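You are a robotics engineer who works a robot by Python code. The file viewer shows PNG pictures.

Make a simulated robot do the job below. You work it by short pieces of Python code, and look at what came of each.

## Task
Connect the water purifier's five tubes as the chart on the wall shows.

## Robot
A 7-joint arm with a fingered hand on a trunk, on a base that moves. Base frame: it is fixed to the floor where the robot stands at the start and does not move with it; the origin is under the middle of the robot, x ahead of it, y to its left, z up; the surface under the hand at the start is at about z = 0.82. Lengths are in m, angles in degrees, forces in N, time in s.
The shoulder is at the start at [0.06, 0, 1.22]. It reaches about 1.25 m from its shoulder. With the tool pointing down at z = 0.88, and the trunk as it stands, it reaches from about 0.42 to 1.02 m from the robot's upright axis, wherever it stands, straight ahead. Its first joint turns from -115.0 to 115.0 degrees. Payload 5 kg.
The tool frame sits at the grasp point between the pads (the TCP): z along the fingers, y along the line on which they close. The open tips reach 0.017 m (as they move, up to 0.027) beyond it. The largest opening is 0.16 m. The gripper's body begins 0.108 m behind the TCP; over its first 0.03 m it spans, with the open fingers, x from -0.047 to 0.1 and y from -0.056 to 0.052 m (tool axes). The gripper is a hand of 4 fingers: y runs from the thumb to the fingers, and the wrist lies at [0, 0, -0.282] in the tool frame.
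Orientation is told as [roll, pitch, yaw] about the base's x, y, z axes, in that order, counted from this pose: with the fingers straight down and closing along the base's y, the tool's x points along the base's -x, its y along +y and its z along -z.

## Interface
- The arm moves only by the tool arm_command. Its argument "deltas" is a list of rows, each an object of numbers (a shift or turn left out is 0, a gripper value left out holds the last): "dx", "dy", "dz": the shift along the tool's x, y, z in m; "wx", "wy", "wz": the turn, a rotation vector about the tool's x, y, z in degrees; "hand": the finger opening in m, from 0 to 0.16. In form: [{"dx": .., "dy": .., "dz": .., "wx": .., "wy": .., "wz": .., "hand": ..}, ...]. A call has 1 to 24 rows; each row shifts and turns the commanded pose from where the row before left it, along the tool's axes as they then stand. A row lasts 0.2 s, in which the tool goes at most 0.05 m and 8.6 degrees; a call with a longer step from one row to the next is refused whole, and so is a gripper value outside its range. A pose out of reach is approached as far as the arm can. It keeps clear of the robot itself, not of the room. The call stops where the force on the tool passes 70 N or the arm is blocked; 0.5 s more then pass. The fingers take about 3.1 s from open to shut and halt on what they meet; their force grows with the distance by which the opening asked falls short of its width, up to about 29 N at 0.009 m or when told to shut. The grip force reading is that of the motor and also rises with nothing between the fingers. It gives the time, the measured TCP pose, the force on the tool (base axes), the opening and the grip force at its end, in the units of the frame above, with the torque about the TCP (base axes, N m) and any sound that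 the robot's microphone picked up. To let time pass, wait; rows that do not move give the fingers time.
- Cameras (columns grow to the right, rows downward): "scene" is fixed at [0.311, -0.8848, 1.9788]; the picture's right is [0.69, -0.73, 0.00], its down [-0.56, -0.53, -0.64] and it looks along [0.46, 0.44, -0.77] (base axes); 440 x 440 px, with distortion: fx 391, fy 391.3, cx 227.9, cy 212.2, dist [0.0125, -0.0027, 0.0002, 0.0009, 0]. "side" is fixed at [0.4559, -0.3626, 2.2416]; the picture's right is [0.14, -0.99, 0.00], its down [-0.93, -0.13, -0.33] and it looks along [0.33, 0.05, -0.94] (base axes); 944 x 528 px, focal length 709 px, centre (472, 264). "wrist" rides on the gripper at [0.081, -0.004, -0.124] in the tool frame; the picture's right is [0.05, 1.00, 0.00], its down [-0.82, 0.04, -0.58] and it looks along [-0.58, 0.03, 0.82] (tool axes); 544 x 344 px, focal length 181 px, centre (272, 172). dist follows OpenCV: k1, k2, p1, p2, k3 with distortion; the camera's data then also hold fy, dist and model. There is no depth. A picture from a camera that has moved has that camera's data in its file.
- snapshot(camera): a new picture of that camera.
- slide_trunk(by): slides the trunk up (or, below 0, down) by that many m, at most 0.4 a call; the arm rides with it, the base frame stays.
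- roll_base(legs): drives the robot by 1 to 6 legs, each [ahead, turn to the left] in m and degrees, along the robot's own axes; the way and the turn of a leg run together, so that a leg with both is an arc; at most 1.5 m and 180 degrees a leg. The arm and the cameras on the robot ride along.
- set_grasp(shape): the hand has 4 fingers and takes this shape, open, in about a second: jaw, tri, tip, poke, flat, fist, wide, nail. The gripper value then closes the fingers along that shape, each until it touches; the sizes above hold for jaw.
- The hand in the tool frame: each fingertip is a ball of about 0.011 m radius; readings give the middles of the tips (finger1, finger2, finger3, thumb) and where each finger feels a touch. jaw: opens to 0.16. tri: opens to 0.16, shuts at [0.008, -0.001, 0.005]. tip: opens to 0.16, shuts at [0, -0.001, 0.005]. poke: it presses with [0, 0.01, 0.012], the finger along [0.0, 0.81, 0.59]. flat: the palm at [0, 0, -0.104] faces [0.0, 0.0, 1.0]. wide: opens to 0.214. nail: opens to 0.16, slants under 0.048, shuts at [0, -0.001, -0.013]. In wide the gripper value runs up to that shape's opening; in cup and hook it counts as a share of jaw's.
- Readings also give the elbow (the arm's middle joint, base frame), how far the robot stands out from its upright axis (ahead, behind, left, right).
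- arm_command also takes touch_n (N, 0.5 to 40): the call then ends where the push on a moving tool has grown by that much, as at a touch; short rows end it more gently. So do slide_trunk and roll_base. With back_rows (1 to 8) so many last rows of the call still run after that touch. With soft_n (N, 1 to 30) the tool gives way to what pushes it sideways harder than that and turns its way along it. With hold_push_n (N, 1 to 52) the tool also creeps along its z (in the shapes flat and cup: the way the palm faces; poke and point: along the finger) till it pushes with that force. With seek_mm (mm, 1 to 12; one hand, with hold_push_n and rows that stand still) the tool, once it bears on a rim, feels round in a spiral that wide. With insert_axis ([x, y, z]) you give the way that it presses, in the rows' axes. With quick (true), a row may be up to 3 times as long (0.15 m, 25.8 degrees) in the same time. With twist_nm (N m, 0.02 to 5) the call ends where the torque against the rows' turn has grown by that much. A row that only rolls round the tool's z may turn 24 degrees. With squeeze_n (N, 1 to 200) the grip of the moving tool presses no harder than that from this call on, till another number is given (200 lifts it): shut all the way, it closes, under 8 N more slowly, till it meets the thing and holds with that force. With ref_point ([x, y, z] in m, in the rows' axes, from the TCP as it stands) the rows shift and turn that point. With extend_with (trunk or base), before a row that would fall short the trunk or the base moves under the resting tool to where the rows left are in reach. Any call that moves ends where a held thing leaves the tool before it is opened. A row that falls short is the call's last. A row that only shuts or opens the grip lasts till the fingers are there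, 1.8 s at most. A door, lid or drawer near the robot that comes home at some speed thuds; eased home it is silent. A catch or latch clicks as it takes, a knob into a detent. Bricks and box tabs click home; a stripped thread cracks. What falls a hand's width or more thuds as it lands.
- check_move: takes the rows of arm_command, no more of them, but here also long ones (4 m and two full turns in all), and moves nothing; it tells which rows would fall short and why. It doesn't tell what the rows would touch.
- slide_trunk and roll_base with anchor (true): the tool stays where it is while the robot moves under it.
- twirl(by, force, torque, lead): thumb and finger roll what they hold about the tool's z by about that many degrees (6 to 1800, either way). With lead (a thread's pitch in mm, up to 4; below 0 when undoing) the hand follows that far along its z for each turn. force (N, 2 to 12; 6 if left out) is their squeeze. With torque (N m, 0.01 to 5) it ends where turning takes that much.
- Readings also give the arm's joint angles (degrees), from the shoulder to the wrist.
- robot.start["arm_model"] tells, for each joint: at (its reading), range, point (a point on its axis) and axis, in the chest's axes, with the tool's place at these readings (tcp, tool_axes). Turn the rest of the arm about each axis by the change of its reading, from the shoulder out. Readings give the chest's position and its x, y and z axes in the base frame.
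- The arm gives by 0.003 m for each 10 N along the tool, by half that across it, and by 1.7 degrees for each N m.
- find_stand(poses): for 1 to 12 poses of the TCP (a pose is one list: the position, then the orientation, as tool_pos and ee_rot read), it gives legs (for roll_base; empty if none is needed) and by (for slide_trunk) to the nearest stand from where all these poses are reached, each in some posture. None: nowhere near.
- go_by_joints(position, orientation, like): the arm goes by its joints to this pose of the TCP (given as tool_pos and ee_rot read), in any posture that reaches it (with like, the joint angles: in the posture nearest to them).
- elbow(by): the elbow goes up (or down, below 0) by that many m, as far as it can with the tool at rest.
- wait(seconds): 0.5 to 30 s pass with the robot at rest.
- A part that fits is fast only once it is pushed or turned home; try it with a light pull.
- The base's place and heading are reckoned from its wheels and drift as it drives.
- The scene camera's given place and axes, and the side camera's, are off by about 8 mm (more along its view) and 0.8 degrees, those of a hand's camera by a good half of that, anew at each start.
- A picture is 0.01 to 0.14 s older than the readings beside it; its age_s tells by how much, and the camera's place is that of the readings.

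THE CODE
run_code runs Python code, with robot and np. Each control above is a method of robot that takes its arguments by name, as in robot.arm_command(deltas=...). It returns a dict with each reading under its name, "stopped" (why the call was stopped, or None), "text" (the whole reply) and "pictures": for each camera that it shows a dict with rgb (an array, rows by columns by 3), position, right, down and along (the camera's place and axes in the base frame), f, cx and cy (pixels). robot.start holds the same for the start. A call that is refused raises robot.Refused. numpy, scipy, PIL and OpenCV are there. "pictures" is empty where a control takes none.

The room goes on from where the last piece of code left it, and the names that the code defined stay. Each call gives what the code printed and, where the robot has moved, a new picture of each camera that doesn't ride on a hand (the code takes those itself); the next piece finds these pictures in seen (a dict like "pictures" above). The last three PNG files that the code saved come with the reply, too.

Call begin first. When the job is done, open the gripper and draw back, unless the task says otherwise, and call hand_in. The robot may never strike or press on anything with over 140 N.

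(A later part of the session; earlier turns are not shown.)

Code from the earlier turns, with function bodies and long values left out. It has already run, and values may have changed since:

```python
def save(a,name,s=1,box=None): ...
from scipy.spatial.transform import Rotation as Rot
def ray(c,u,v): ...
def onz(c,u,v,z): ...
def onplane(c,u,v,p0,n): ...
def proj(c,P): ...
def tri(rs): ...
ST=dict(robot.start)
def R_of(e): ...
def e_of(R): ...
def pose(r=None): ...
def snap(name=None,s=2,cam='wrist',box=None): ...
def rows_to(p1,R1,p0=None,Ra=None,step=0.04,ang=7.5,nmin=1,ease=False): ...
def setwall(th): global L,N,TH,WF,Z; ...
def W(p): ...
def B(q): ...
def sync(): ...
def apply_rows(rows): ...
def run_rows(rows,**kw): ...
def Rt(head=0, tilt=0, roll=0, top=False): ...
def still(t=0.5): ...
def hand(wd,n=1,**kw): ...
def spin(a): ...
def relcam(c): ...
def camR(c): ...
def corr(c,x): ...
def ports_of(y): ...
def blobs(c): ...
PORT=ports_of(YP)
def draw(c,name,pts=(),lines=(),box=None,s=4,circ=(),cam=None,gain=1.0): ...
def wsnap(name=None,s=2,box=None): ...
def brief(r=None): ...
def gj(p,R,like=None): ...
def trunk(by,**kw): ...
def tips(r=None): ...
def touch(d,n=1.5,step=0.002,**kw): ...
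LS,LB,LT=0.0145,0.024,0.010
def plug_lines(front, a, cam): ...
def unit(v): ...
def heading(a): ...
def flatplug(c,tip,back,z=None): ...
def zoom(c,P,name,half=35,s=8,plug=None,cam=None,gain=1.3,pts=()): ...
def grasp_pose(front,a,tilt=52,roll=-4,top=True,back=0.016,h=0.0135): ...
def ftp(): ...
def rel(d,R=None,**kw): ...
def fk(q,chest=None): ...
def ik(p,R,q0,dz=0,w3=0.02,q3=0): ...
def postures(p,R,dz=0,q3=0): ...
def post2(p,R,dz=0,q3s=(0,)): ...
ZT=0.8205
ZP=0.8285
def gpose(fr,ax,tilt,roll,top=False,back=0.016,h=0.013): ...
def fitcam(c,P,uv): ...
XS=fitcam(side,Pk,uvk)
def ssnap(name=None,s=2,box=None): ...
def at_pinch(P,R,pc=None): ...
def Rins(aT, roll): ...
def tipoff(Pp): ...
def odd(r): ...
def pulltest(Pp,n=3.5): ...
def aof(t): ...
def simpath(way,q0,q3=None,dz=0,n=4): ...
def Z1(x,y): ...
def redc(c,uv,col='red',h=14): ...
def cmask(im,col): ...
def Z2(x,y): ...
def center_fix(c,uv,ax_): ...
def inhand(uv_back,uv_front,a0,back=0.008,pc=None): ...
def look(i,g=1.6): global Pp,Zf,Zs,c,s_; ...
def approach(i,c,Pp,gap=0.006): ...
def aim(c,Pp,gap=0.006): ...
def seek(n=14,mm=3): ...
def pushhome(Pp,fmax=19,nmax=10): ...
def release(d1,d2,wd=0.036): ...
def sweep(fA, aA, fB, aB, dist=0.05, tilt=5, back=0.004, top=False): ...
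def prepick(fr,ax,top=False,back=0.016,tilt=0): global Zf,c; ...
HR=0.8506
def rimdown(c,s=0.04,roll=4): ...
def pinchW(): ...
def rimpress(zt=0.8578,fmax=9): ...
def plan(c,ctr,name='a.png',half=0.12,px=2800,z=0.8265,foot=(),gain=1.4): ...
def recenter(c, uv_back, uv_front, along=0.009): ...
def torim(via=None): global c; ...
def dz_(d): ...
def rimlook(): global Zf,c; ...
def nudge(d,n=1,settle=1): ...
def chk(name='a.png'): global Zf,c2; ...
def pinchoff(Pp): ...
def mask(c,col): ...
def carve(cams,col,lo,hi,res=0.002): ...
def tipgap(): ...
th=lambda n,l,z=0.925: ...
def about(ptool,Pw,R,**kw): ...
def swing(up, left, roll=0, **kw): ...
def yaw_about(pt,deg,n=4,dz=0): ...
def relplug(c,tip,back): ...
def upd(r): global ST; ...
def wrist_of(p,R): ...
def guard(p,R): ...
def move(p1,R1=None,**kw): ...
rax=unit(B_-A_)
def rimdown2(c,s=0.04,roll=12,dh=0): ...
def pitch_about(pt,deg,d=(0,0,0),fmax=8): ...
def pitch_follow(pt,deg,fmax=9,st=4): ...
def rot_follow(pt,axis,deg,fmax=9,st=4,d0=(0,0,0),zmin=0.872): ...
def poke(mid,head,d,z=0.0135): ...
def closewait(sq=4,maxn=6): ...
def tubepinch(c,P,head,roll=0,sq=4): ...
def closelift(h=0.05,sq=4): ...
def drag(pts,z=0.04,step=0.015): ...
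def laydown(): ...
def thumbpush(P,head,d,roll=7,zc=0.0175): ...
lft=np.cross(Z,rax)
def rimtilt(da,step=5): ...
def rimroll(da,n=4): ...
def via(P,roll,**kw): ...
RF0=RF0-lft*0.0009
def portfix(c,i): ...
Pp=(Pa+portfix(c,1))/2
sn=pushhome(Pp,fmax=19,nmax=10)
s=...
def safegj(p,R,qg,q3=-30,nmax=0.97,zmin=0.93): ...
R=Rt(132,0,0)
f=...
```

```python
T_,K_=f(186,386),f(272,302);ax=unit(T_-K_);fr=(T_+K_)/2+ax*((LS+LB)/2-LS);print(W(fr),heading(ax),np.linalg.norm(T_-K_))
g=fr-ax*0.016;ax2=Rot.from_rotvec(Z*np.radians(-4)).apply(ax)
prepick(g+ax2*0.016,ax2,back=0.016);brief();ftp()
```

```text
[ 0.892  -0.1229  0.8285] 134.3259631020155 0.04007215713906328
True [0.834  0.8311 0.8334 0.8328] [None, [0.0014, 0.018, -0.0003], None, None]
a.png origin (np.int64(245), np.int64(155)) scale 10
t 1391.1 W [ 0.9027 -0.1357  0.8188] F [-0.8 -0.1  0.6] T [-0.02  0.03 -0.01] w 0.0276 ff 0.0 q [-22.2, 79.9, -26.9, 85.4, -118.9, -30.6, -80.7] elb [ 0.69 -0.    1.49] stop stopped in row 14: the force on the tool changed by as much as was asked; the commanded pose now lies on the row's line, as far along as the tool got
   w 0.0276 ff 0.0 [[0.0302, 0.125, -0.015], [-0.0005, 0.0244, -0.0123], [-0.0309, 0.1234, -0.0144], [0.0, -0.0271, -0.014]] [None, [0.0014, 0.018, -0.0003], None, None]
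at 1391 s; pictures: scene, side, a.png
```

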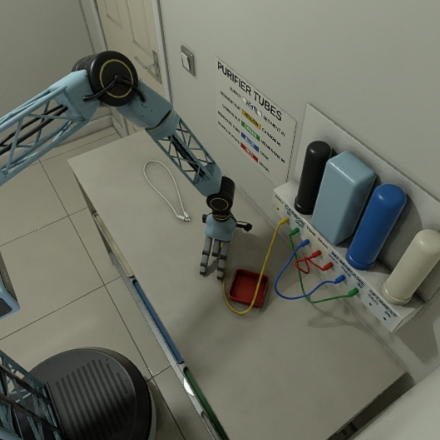

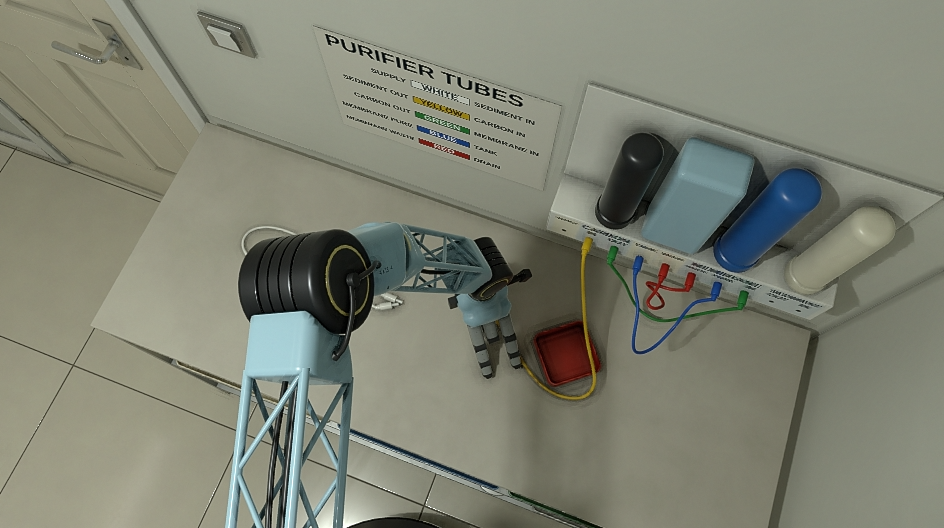

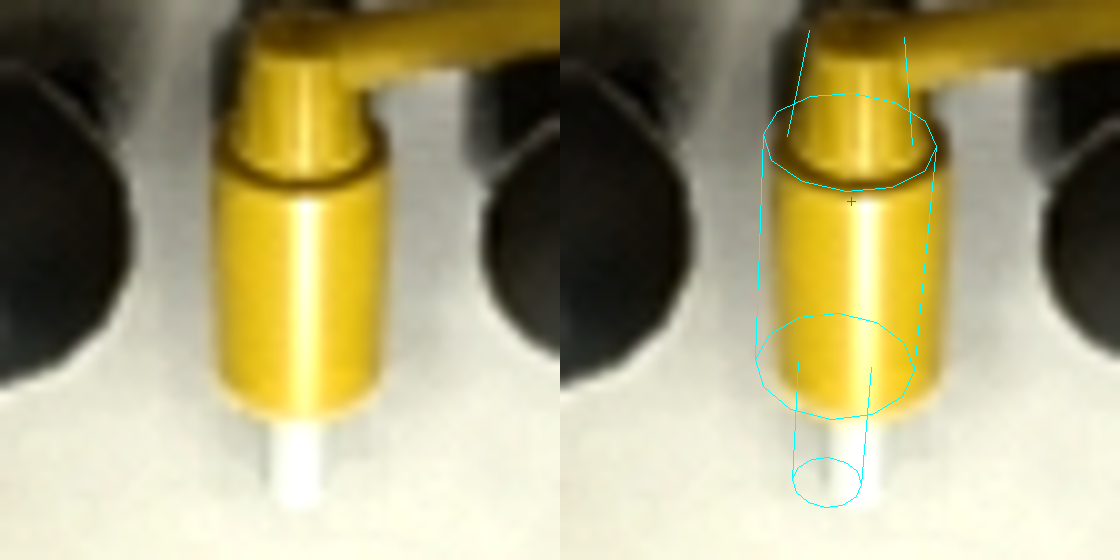

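```python
RF0=RF0+rax*0.0064-lft*0.0027
if closelift(0.04):
    R=Rt(60,0,4)
    r=move(at_pinch(B((0.905,-0.16,0.877)),R),R,step=0.012,ang=7.5,settle=0,quiet=True);ftp()
    if not r['stopped']:
        R=Rt(42,0,9)
        r=move(at_pinch(B((0.895,-0.235,0.879)),R),R,step=0.012,ang=6,settle=0,quiet=True)
    if not r['stopped']:
        R=Rt(heading(rax),0,12)
        r=move(at_pinch(RF0+rax*0.04+Z*0.028,R),R,step=0.012,ang=6,settle=2);ftp()
    c=wsnap('w.png');draw(c,'a.png',lines=[(RF0,RF0+rax*0.07)],box=(210,60,350,220),s=6,gain=1.5)
```

```text
closing [35.1, 34.0] ff 3.8 [-1.9 -0.7  4. ]
   w 0.0101 ff 3.8 [[0.0292, 0.1164, -0.0077], [0.0, 0.0134, -0.0117], [-0.0299, 0.1167, -0.0089], [-0.0005, -0.0205, -0.014]] [[0.0296, 0.1156, 0.0015], [0.0001, 0.005, -0.0096], [-0.03, 0.1166, 0.002], [-0.0003, -0.0088, -0.011]]
   w 0.01 ff 3.6 [[0.0301, 0.1056, -0.0009], [0.0, 0.0134, -0.0117], [-0.0298, 0.1099, -0.0031], [-0.0005, -0.0205, -0.014]] [None, [-0.0003, 0.0045, -0.0103], None, [-0.0003, -0.0091, -0.0109]]
   w 0.01 ff 4.5 [[0.0301, 0.1056, -0.0009], [0.0, 0.0134, -0.0117], [-0.0298, 0.1099, -0.0031], [-0.0005, -0.0205, -0.014]] [None, [0.0, 0.0051, -0.01], None, [0.0004, -0.0084, -0.0111]]
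t 1400.7 W [ 0.8456 -0.2846  0.8653] F [0.4 1.2 0.1] T [-0.04 -0.02  0.01] w 0.01 ff 3.7 q [-15.1, 81.3, -40.3, 89.1, -107.7, -53.1, -10.0] elb [ 0.71 -0.07  1.48] stop None
   err [-0.0015 -0.0005 -0.001 ] 0.13
   w 0.01 ff 3.7 [[0.0301, 0.1056, -0.0009], [0.0, 0.0134, -0.0117], [-0.0298, 0.1099, -0.0031], [-0.0005, -0.0205, -0.014]] [None, [0.0001, 0.0053, -0.0102], None, [-0.0005, -0.0082, -0.0113]]
at 1401 s; pictures: scene, side, w.png, a.png
```

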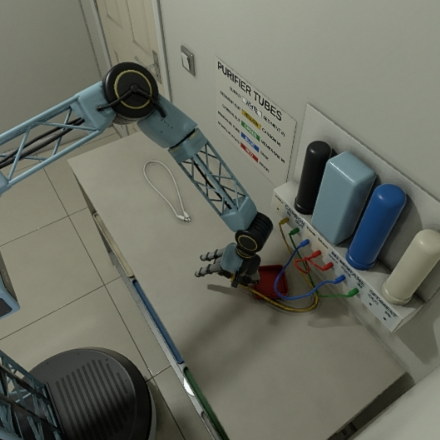

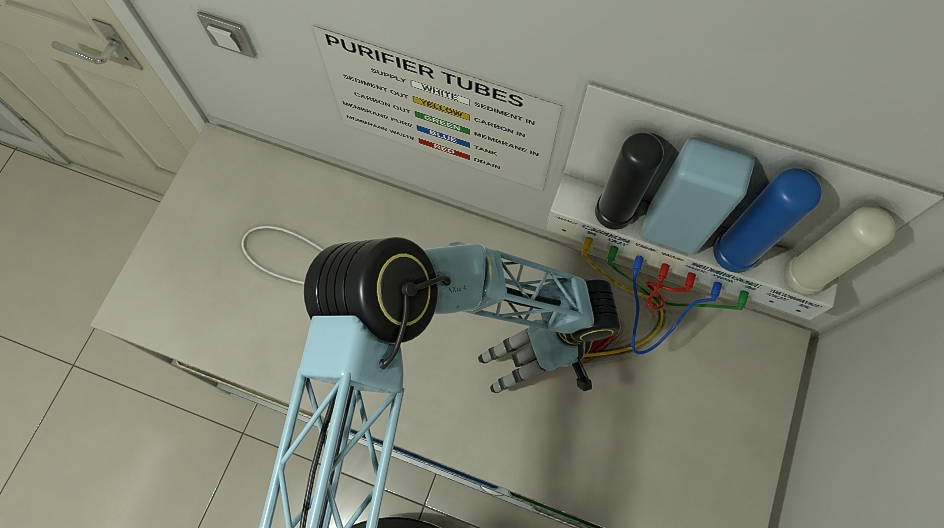

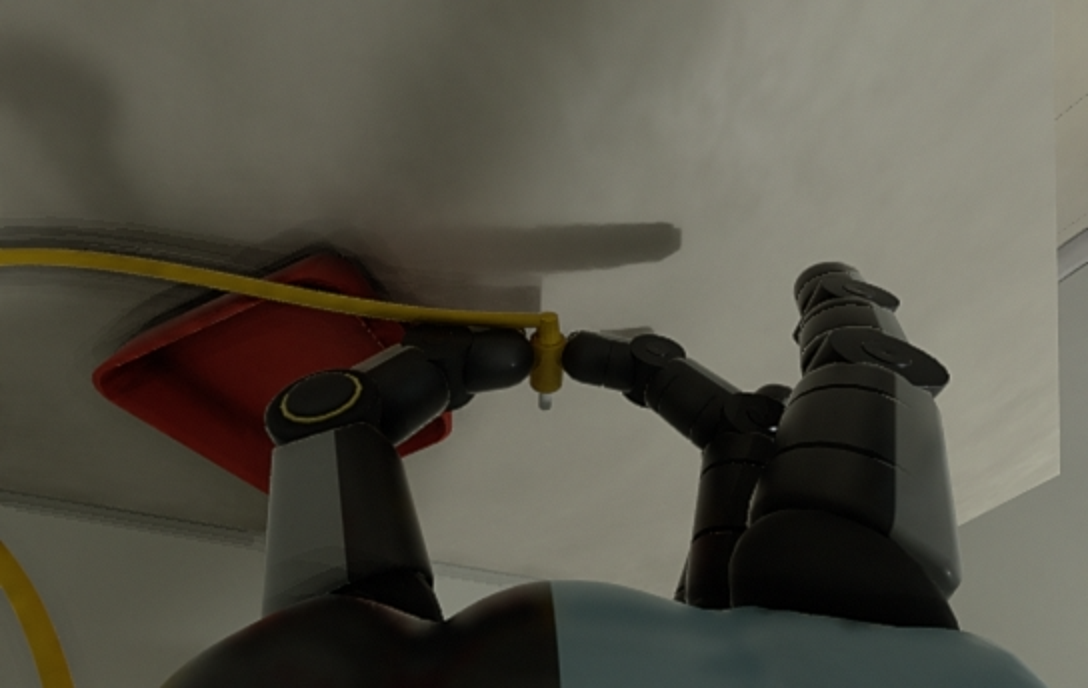

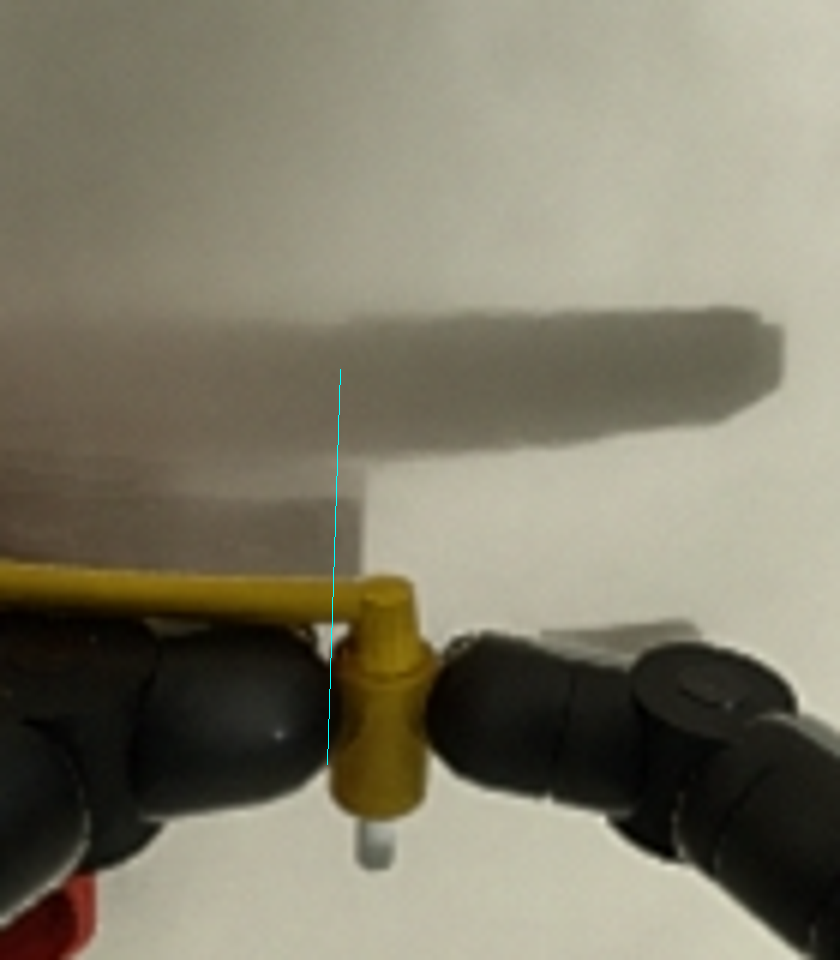

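```python
for nm,uv in dict(near=(328,256),right=(95,380),left=(452,437)).items(): print(nm,W(onz(c,uv[0]/2,uv[1]/2,HR)))
f=plan(c,(0.91,-0.37),'a.png',half=0.13,px=3000,z=HR,gain=1.8)
s0=corr(dict(robot.start['pictures']['side']),XS);f0=plan(s0,(0.89,-0.35),'b.png',half=0.13,px=3000,z=HR,gain=1.3)
sc=snap('c.png',6,'scene',(220,220,360,340))
```

```text
near [ 0.8699 -0.3715  0.8506]
right [ 0.9688 -0.4175  0.8506]
left [ 0.9319 -0.2774  0.8506]
at 1401 s; pictures: a.png, b.png, c.png
```

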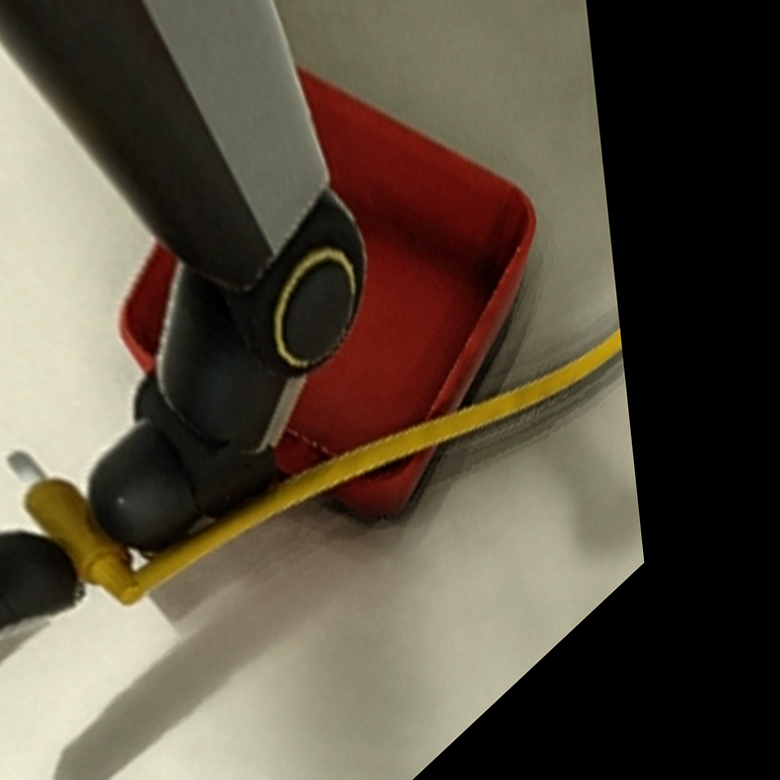

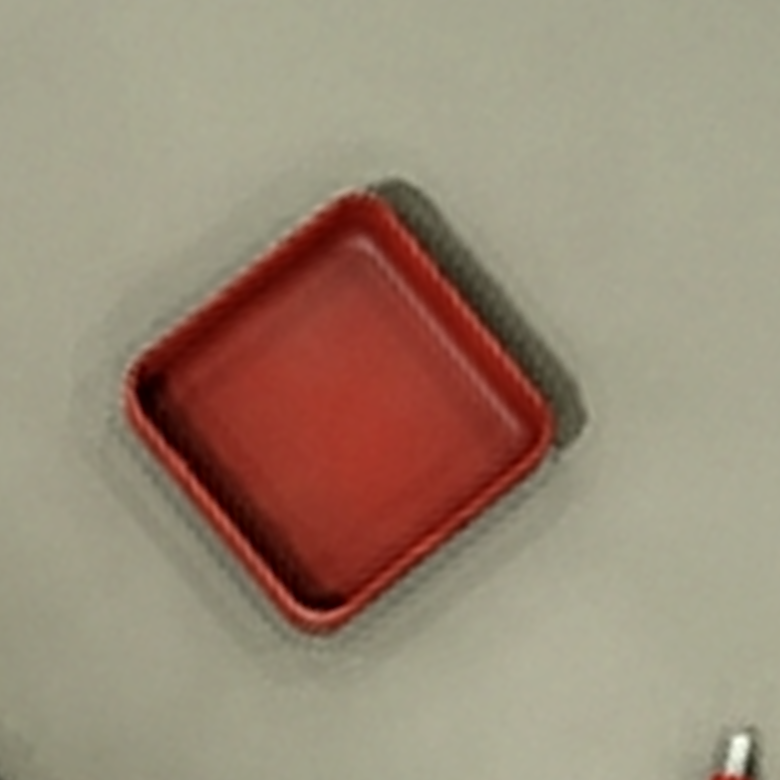

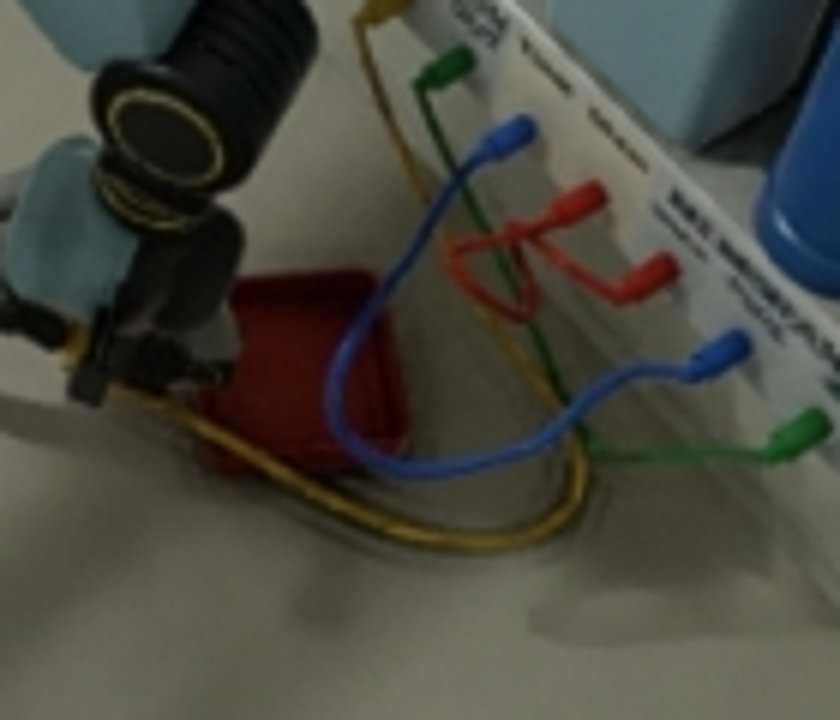

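```python
TRAY0=dict(ctr=(0.883,-0.333),head=37.8)
rax=B((np.cos(np.radians(62)),np.sin(np.radians(62)),0));lft=np.cross(Z,rax);RF0=B((0.882,-0.354,HR))
R=Rt(52,0,9);r=move(at_pinch(B((0.865,-0.30,0.892)),R),R,step=0.008,ang=4,settle=0,quiet=True)
if not r['stopped']:
    R=Rt(62,0,8);r=move(at_pinch(RF0+rax*0.045+Z*0.03,R),R,step=0.008,ang=4,settle=2);ftp()
c=wsnap('w.png');draw(c,'a.png',lines=[(RF0,RF0+rax*0.07)],box=(210,60,350,220),s=6,gain=2.0)
```

```text
t 1403.8 W [ 0.8987 -0.3124  0.8689] F [-0.1  0.9 -0.4] T [-0.03  0.03 -0.03] w 0.01 ff 4.0 q [-14.3, 83.2, -42.0, 81.2, -113.6, -51.7, -24.7] elb [ 0.71 -0.08  1.46] stop None
   err [-0.0009 -0.      0.0009] 0.50
   w 0.01 ff 4.0 [[0.0301, 0.1056, -0.0009], [0.0, 0.0134, -0.0117], [-0.0298, 0.1099, -0.0031], [-0.0005, -0.0205, -0.014]] [None, [-0.0004, 0.0053, -0.0102], None, [0.0001, -0.0097, -0.0106]]
at 1404 s; pictures: scene, side, w.png, a.png
```

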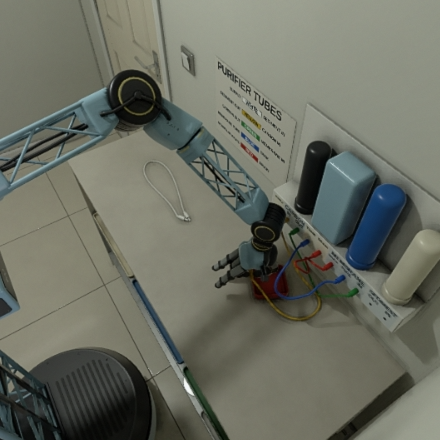

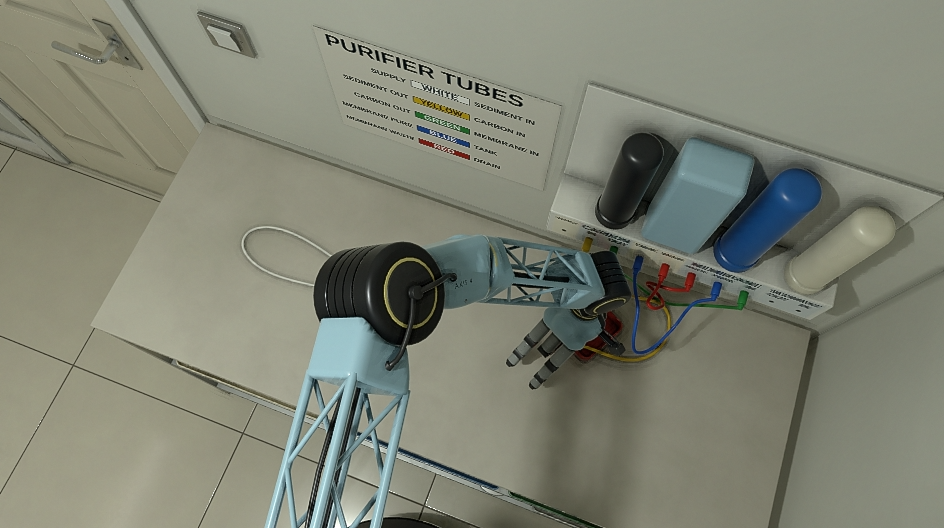

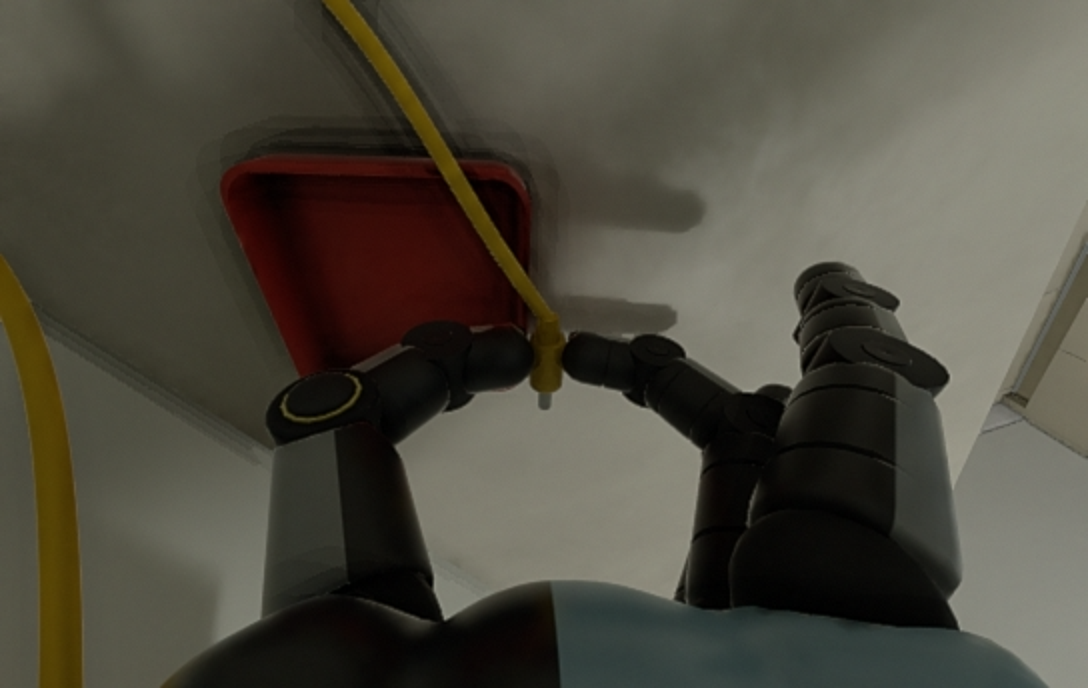

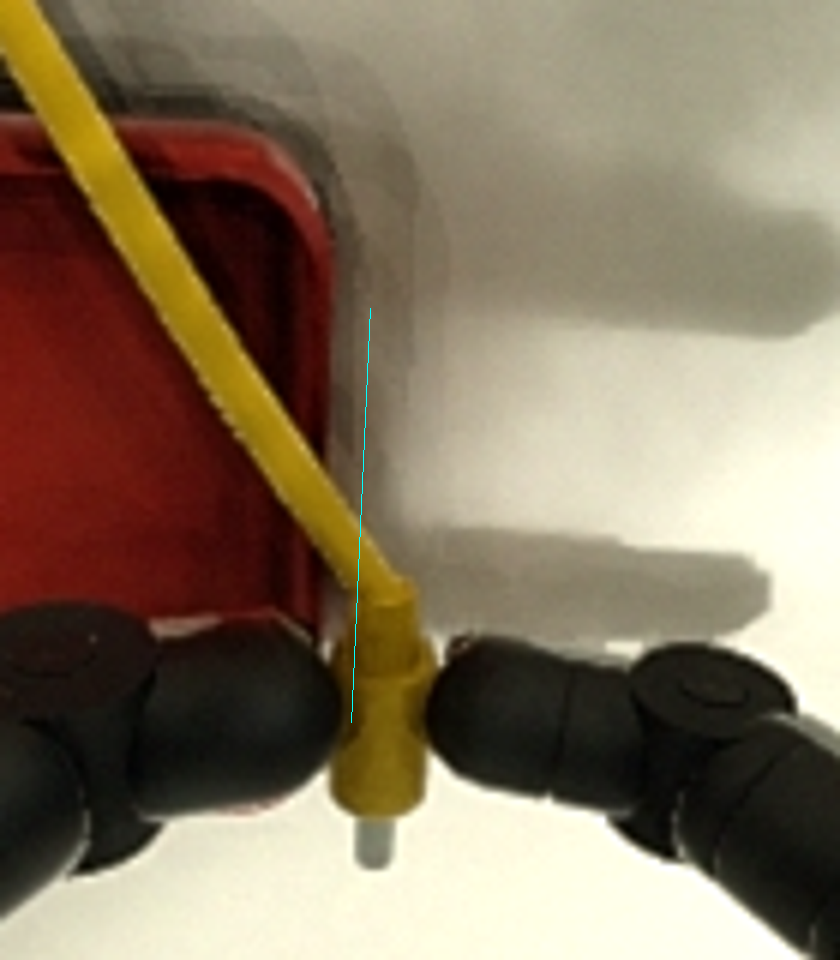

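```python
A_=onz(c,210+323/6,60+270/6,HR);B_=onz(c,210+310/6,60+620/6,HR);rax=unit(B_-A_);lft=np.cross(Z,rax);RF0=A_;print(W(RF0),heading(rax))
rimdown2(c,s=0.045,roll=8)
run_rows([{}],squeeze_n=1.5)
dz_(-0.002);rimtilt(-20);print(pinchW()[2])
rimlook();c=wsnap('w.png');sc=snap('c.png',6,'scene',(220,220,360,340))
```

```text
[ 0.8854 -0.3613  0.8506] 60.944756418563095
True lat 0.0011 z 0.8559
   w 0.0101 ff 3.8 [[0.0301, 0.1056, -0.0009], [0.0, 0.0134, -0.0117], [-0.0298, 0.1099, -0.0031], [-0.0005, -0.0189, -0.0141]] [None, [0.0004, 0.0049, -0.0104], None, [-0.0004, -0.0085, -0.011]]
   tilt 9.0 z 0.8617 F [-0.2  0.1  2.9] 0.0099 [-10.1, 84.1, -39.3, 79.3, -110.3, -51.5, -28.1] elb l -0.11
   tilt 12.4 z 0.8606 F [-0.3  0.3  2.4] 0.0098 [-7.1, 83.0, -36.6, 80.0, -107.4, -51.8, -33.0] elb l -0.14
   tilt 16.5 z 0.8619 F [-0.5 -0.3  2.7] 0.0098 [-4.2, 82.3, -34.1, 80.5, -104.8, -52.7, -37.2] elb l -0.16
   tilt 21.1 z 0.8602 F [0.1 0.1 2.8] 0.0097 [-1.0, 81.9, -31.6, 80.7, -102.3, -54.0, -41.6] elb l -0.18
   w 0.0097 ff 1.3 [[0.0305, 0.1187, -0.009], [0.0, 0.0134, -0.0117], [-0.0295, 0.1157, -0.0075], [-0.0005, -0.0189, -0.0141]] [None, [0.0011, 0.0059, -0.0108], None, [-0.0005, -0.0081, -0.0123]]
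0.8602332683563264
b.png origin (np.int64(248), np.int64(154)) scale 11
at 1413 s; pictures: scene, side, b.png, w.png, c.png
```

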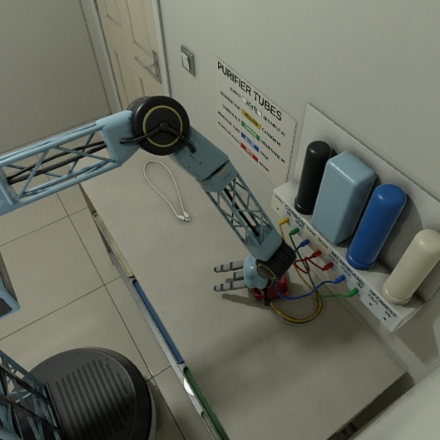

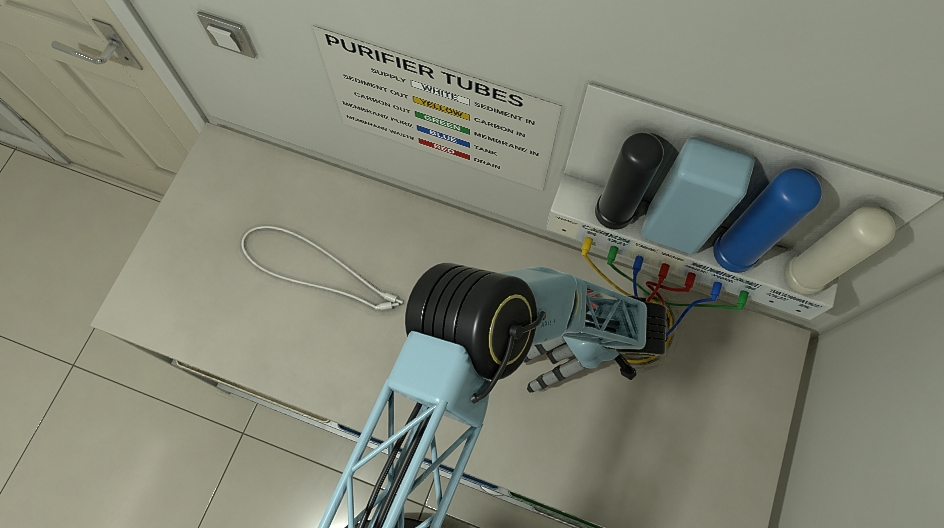

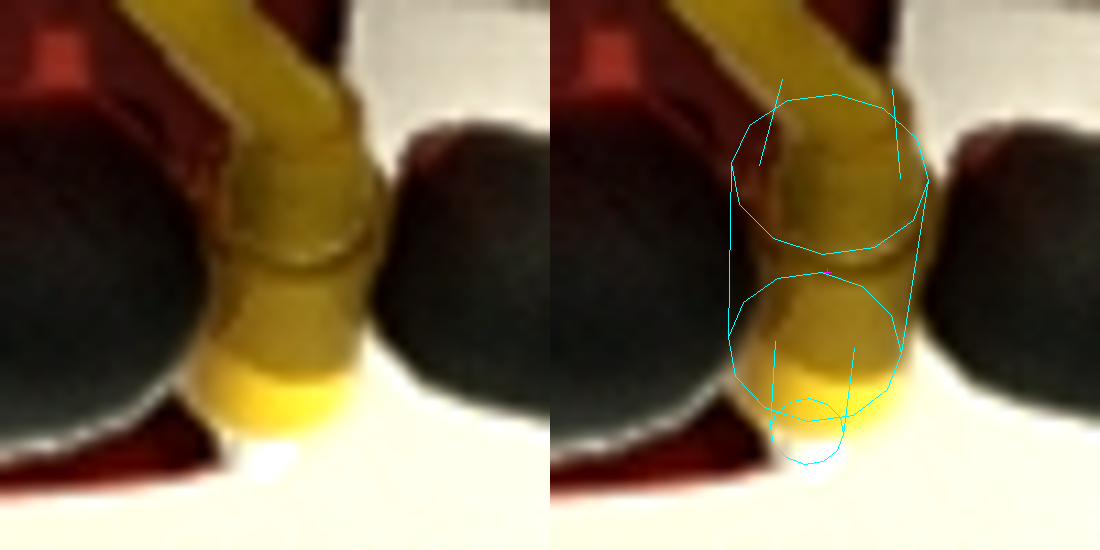

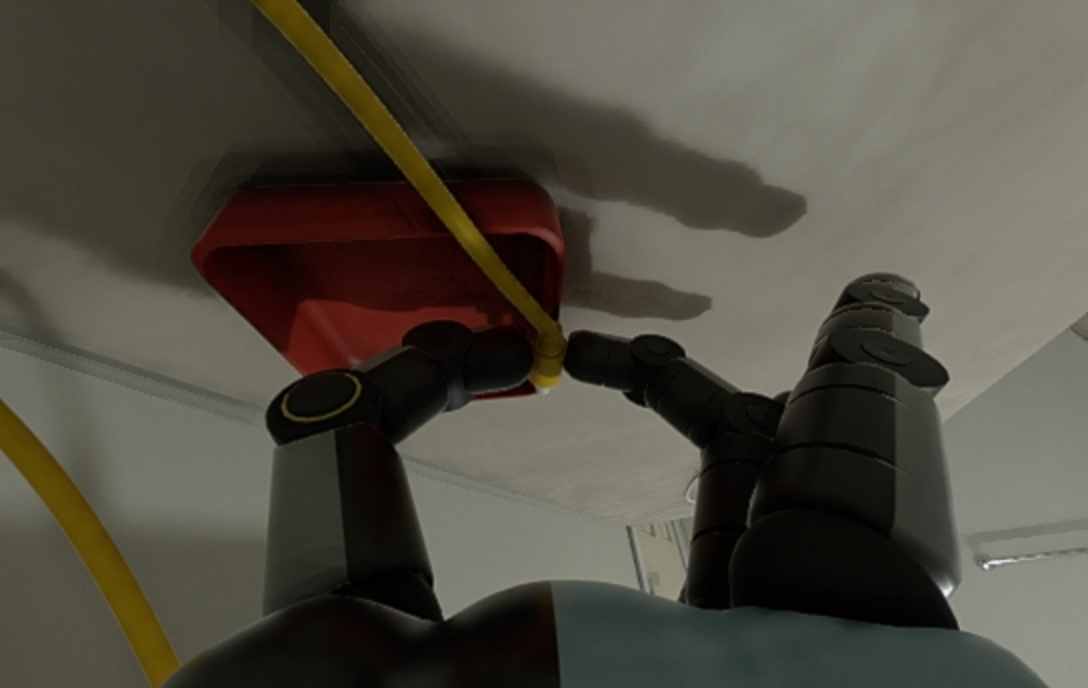

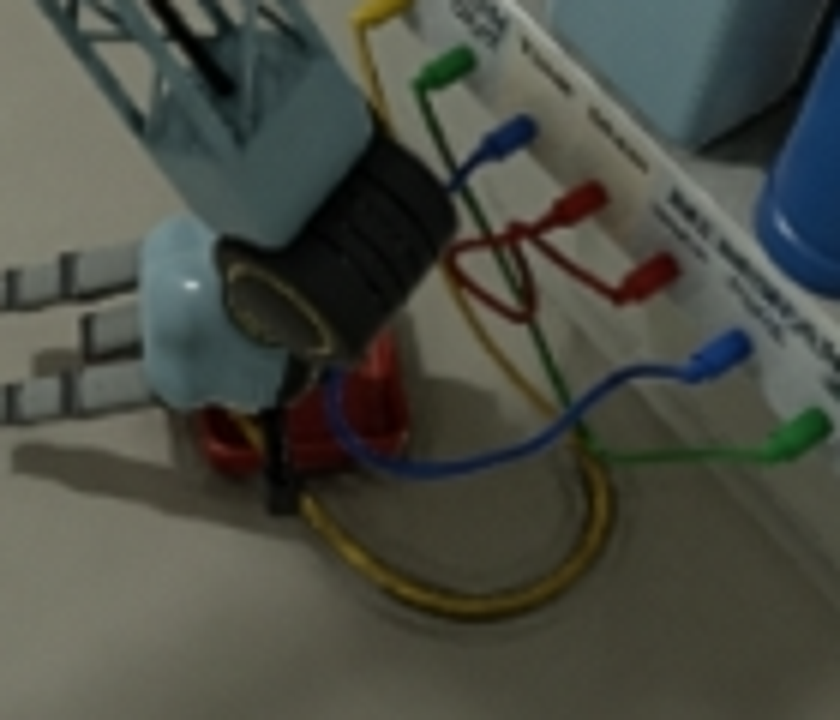

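```python
dz_(-0.001);rimtilt(-12,step=4);print(pinchW()[2])
if pinchW()[2]>0.8582: dz_(-0.001)
rimtilt(-11,step=4);print(pinchW()[2])
rimlook();c=wsnap('w.png');sc=snap('c.png',6,'scene',(220,220,360,340))
```

```text
tilt 25.0 z 0.8590 F [0.6 0.2 2.6] 0.0097 [1.5, 81.7, -29.7, 80.8, -100.4, -55.4, -45.0] elb l -0.21
   tilt 28.6 z 0.8589 F [-1.   0.4  3.3] 0.0097 [3.8, 81.9, -27.9, 80.7, -98.7, -56.9, -47.7] elb l -0.23
   tilt 32.5 z 0.8586 F [-0.7  0.8  2.3] 0.01 [6.2, 82.1, -26.2, 80.4, -97.2, -58.8, -50.2] elb l -0.25
   w 0.0099 ff 1.7 [[0.0305, 0.1187, -0.009], [-0.0001, 0.0142, -0.0113], [-0.0295, 0.1157, -0.0075], [0.0001, -0.0204, -0.0141]] [None, [0.0005, 0.0065, -0.0121], None, [0.0007, -0.0095, -0.0116]]
0.8587468477311915
   tilt 36.2 z 0.8565 F [-0.4 -1.   2.2] 0.01 [8.3, 82.7, -24.7, 79.8, -96.0, -60.8, -52.5] elb l -0.26
   tilt 39.7 z 0.8588 F [-0.6  0.8  1.6] 0.0099 [10.4, 83.3, -23.2, 79.2, -95.0, -62.8, -54.3] elb l -0.28
   tilt 43.3 z 0.8571 F [1.4 0.3 1.1] 0.0094 [12.4, 84.1, -21.7, 78.7, -93.9, -64.7, -56.5] elb l -0.30
   w 0.0094 ff 1.7 [[0.0305, 0.1187, -0.009], [0.0, 0.0138, -0.0106], [-0.0295, 0.1157, -0.0075], [0.0001, -0.0204, -0.0141]] [None, [0.0003, 0.0063, -0.0127], None, [-0.0007, -0.0092, -0.013]]
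0.8571604190881257
b.png origin (np.int64(248), np.int64(154)) scale 11
at 1419 s; pictures: scene, side, b.png, w.png, c.png
```

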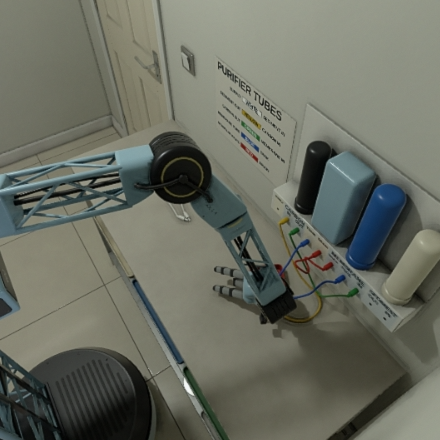

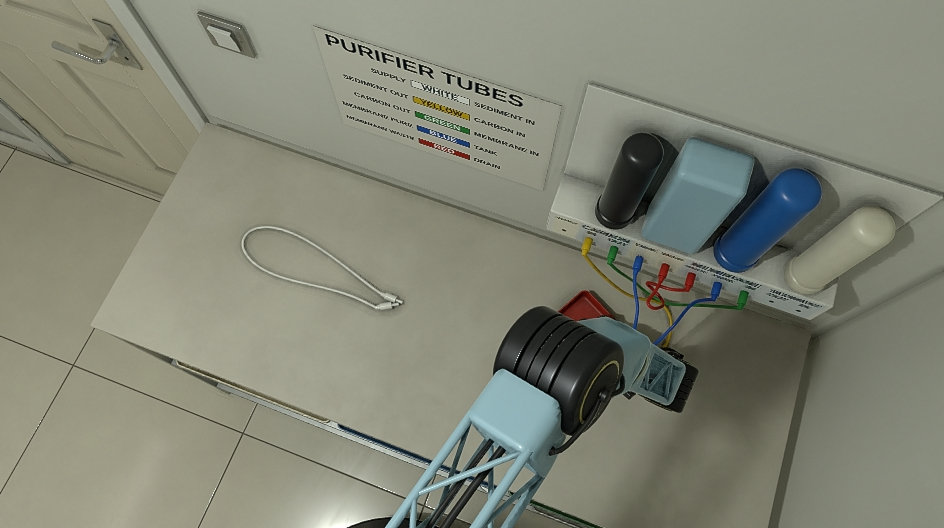

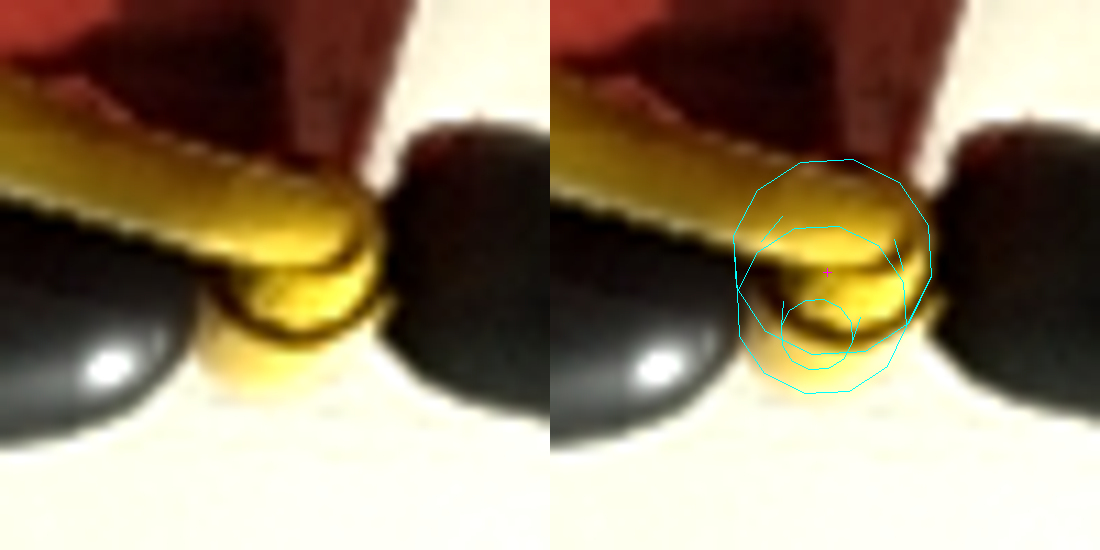

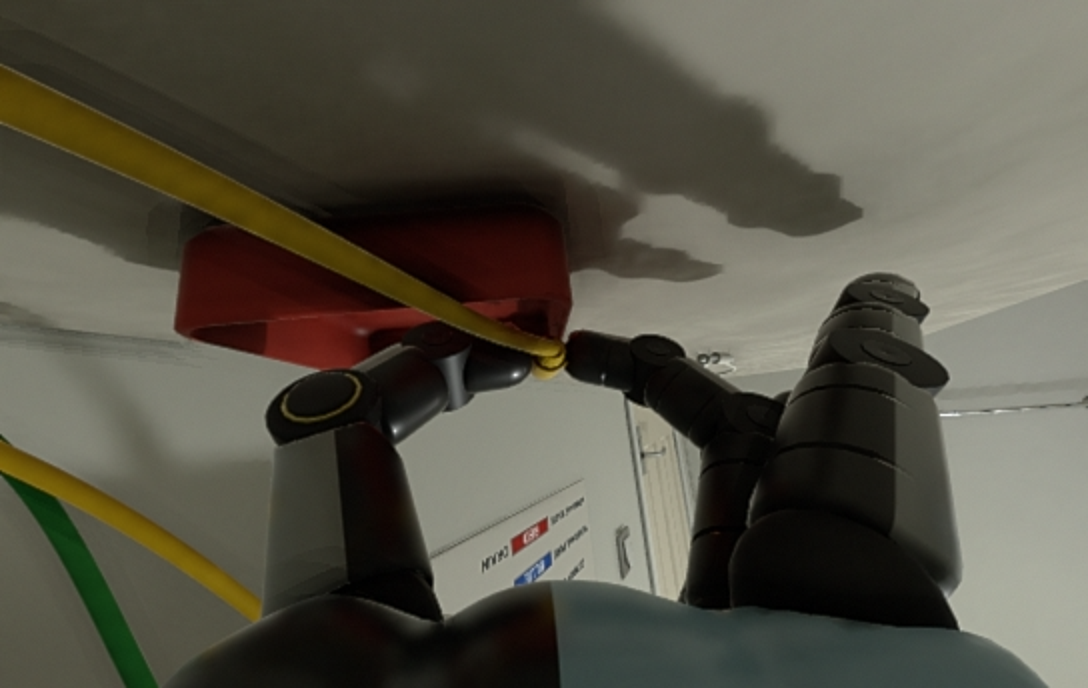

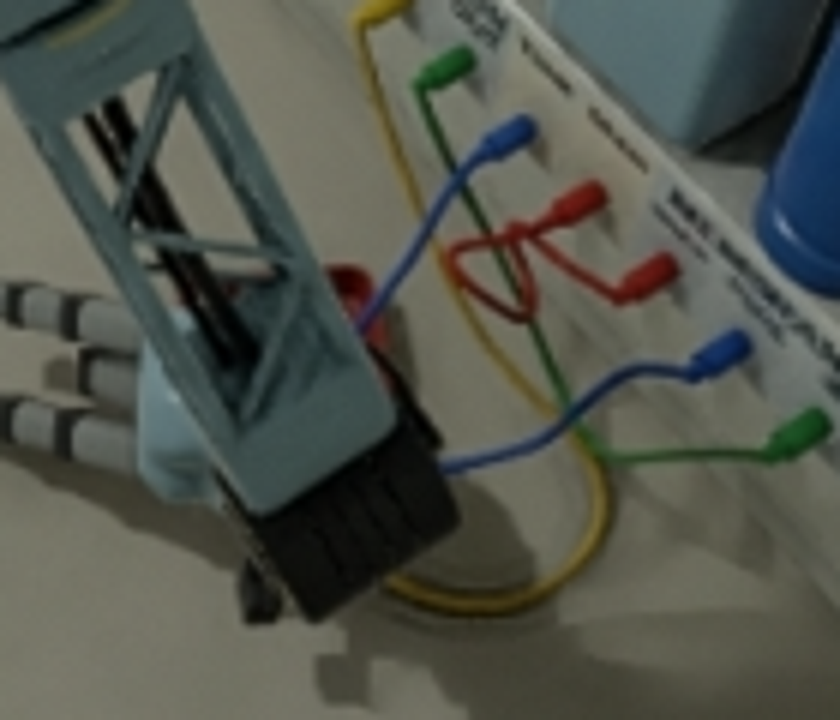

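```python
import inspect
rimlook(); s_=ssnap('a.png',s=2); c=wsnap('c.png',s=2); brief(); print(pinchW())
```

```text
b.png origin (np.int64(248), np.int64(154)) scale 11
t 1418.6 W [ 0.9079 -0.3123  0.848 ] F [-0.9  0.5  0.9] T [ 0.01  0.   -0.03] w 0.0094 ff 1.7 q [12.4, 84.1, -21.7, 78.7, -93.9, -64.7, -56.5] elb [ 0.7  -0.3   1.44] stop None
[ 0.8225 -0.4991  0.8572]
at 1419 s; pictures: b.png, a.png, c.png
```

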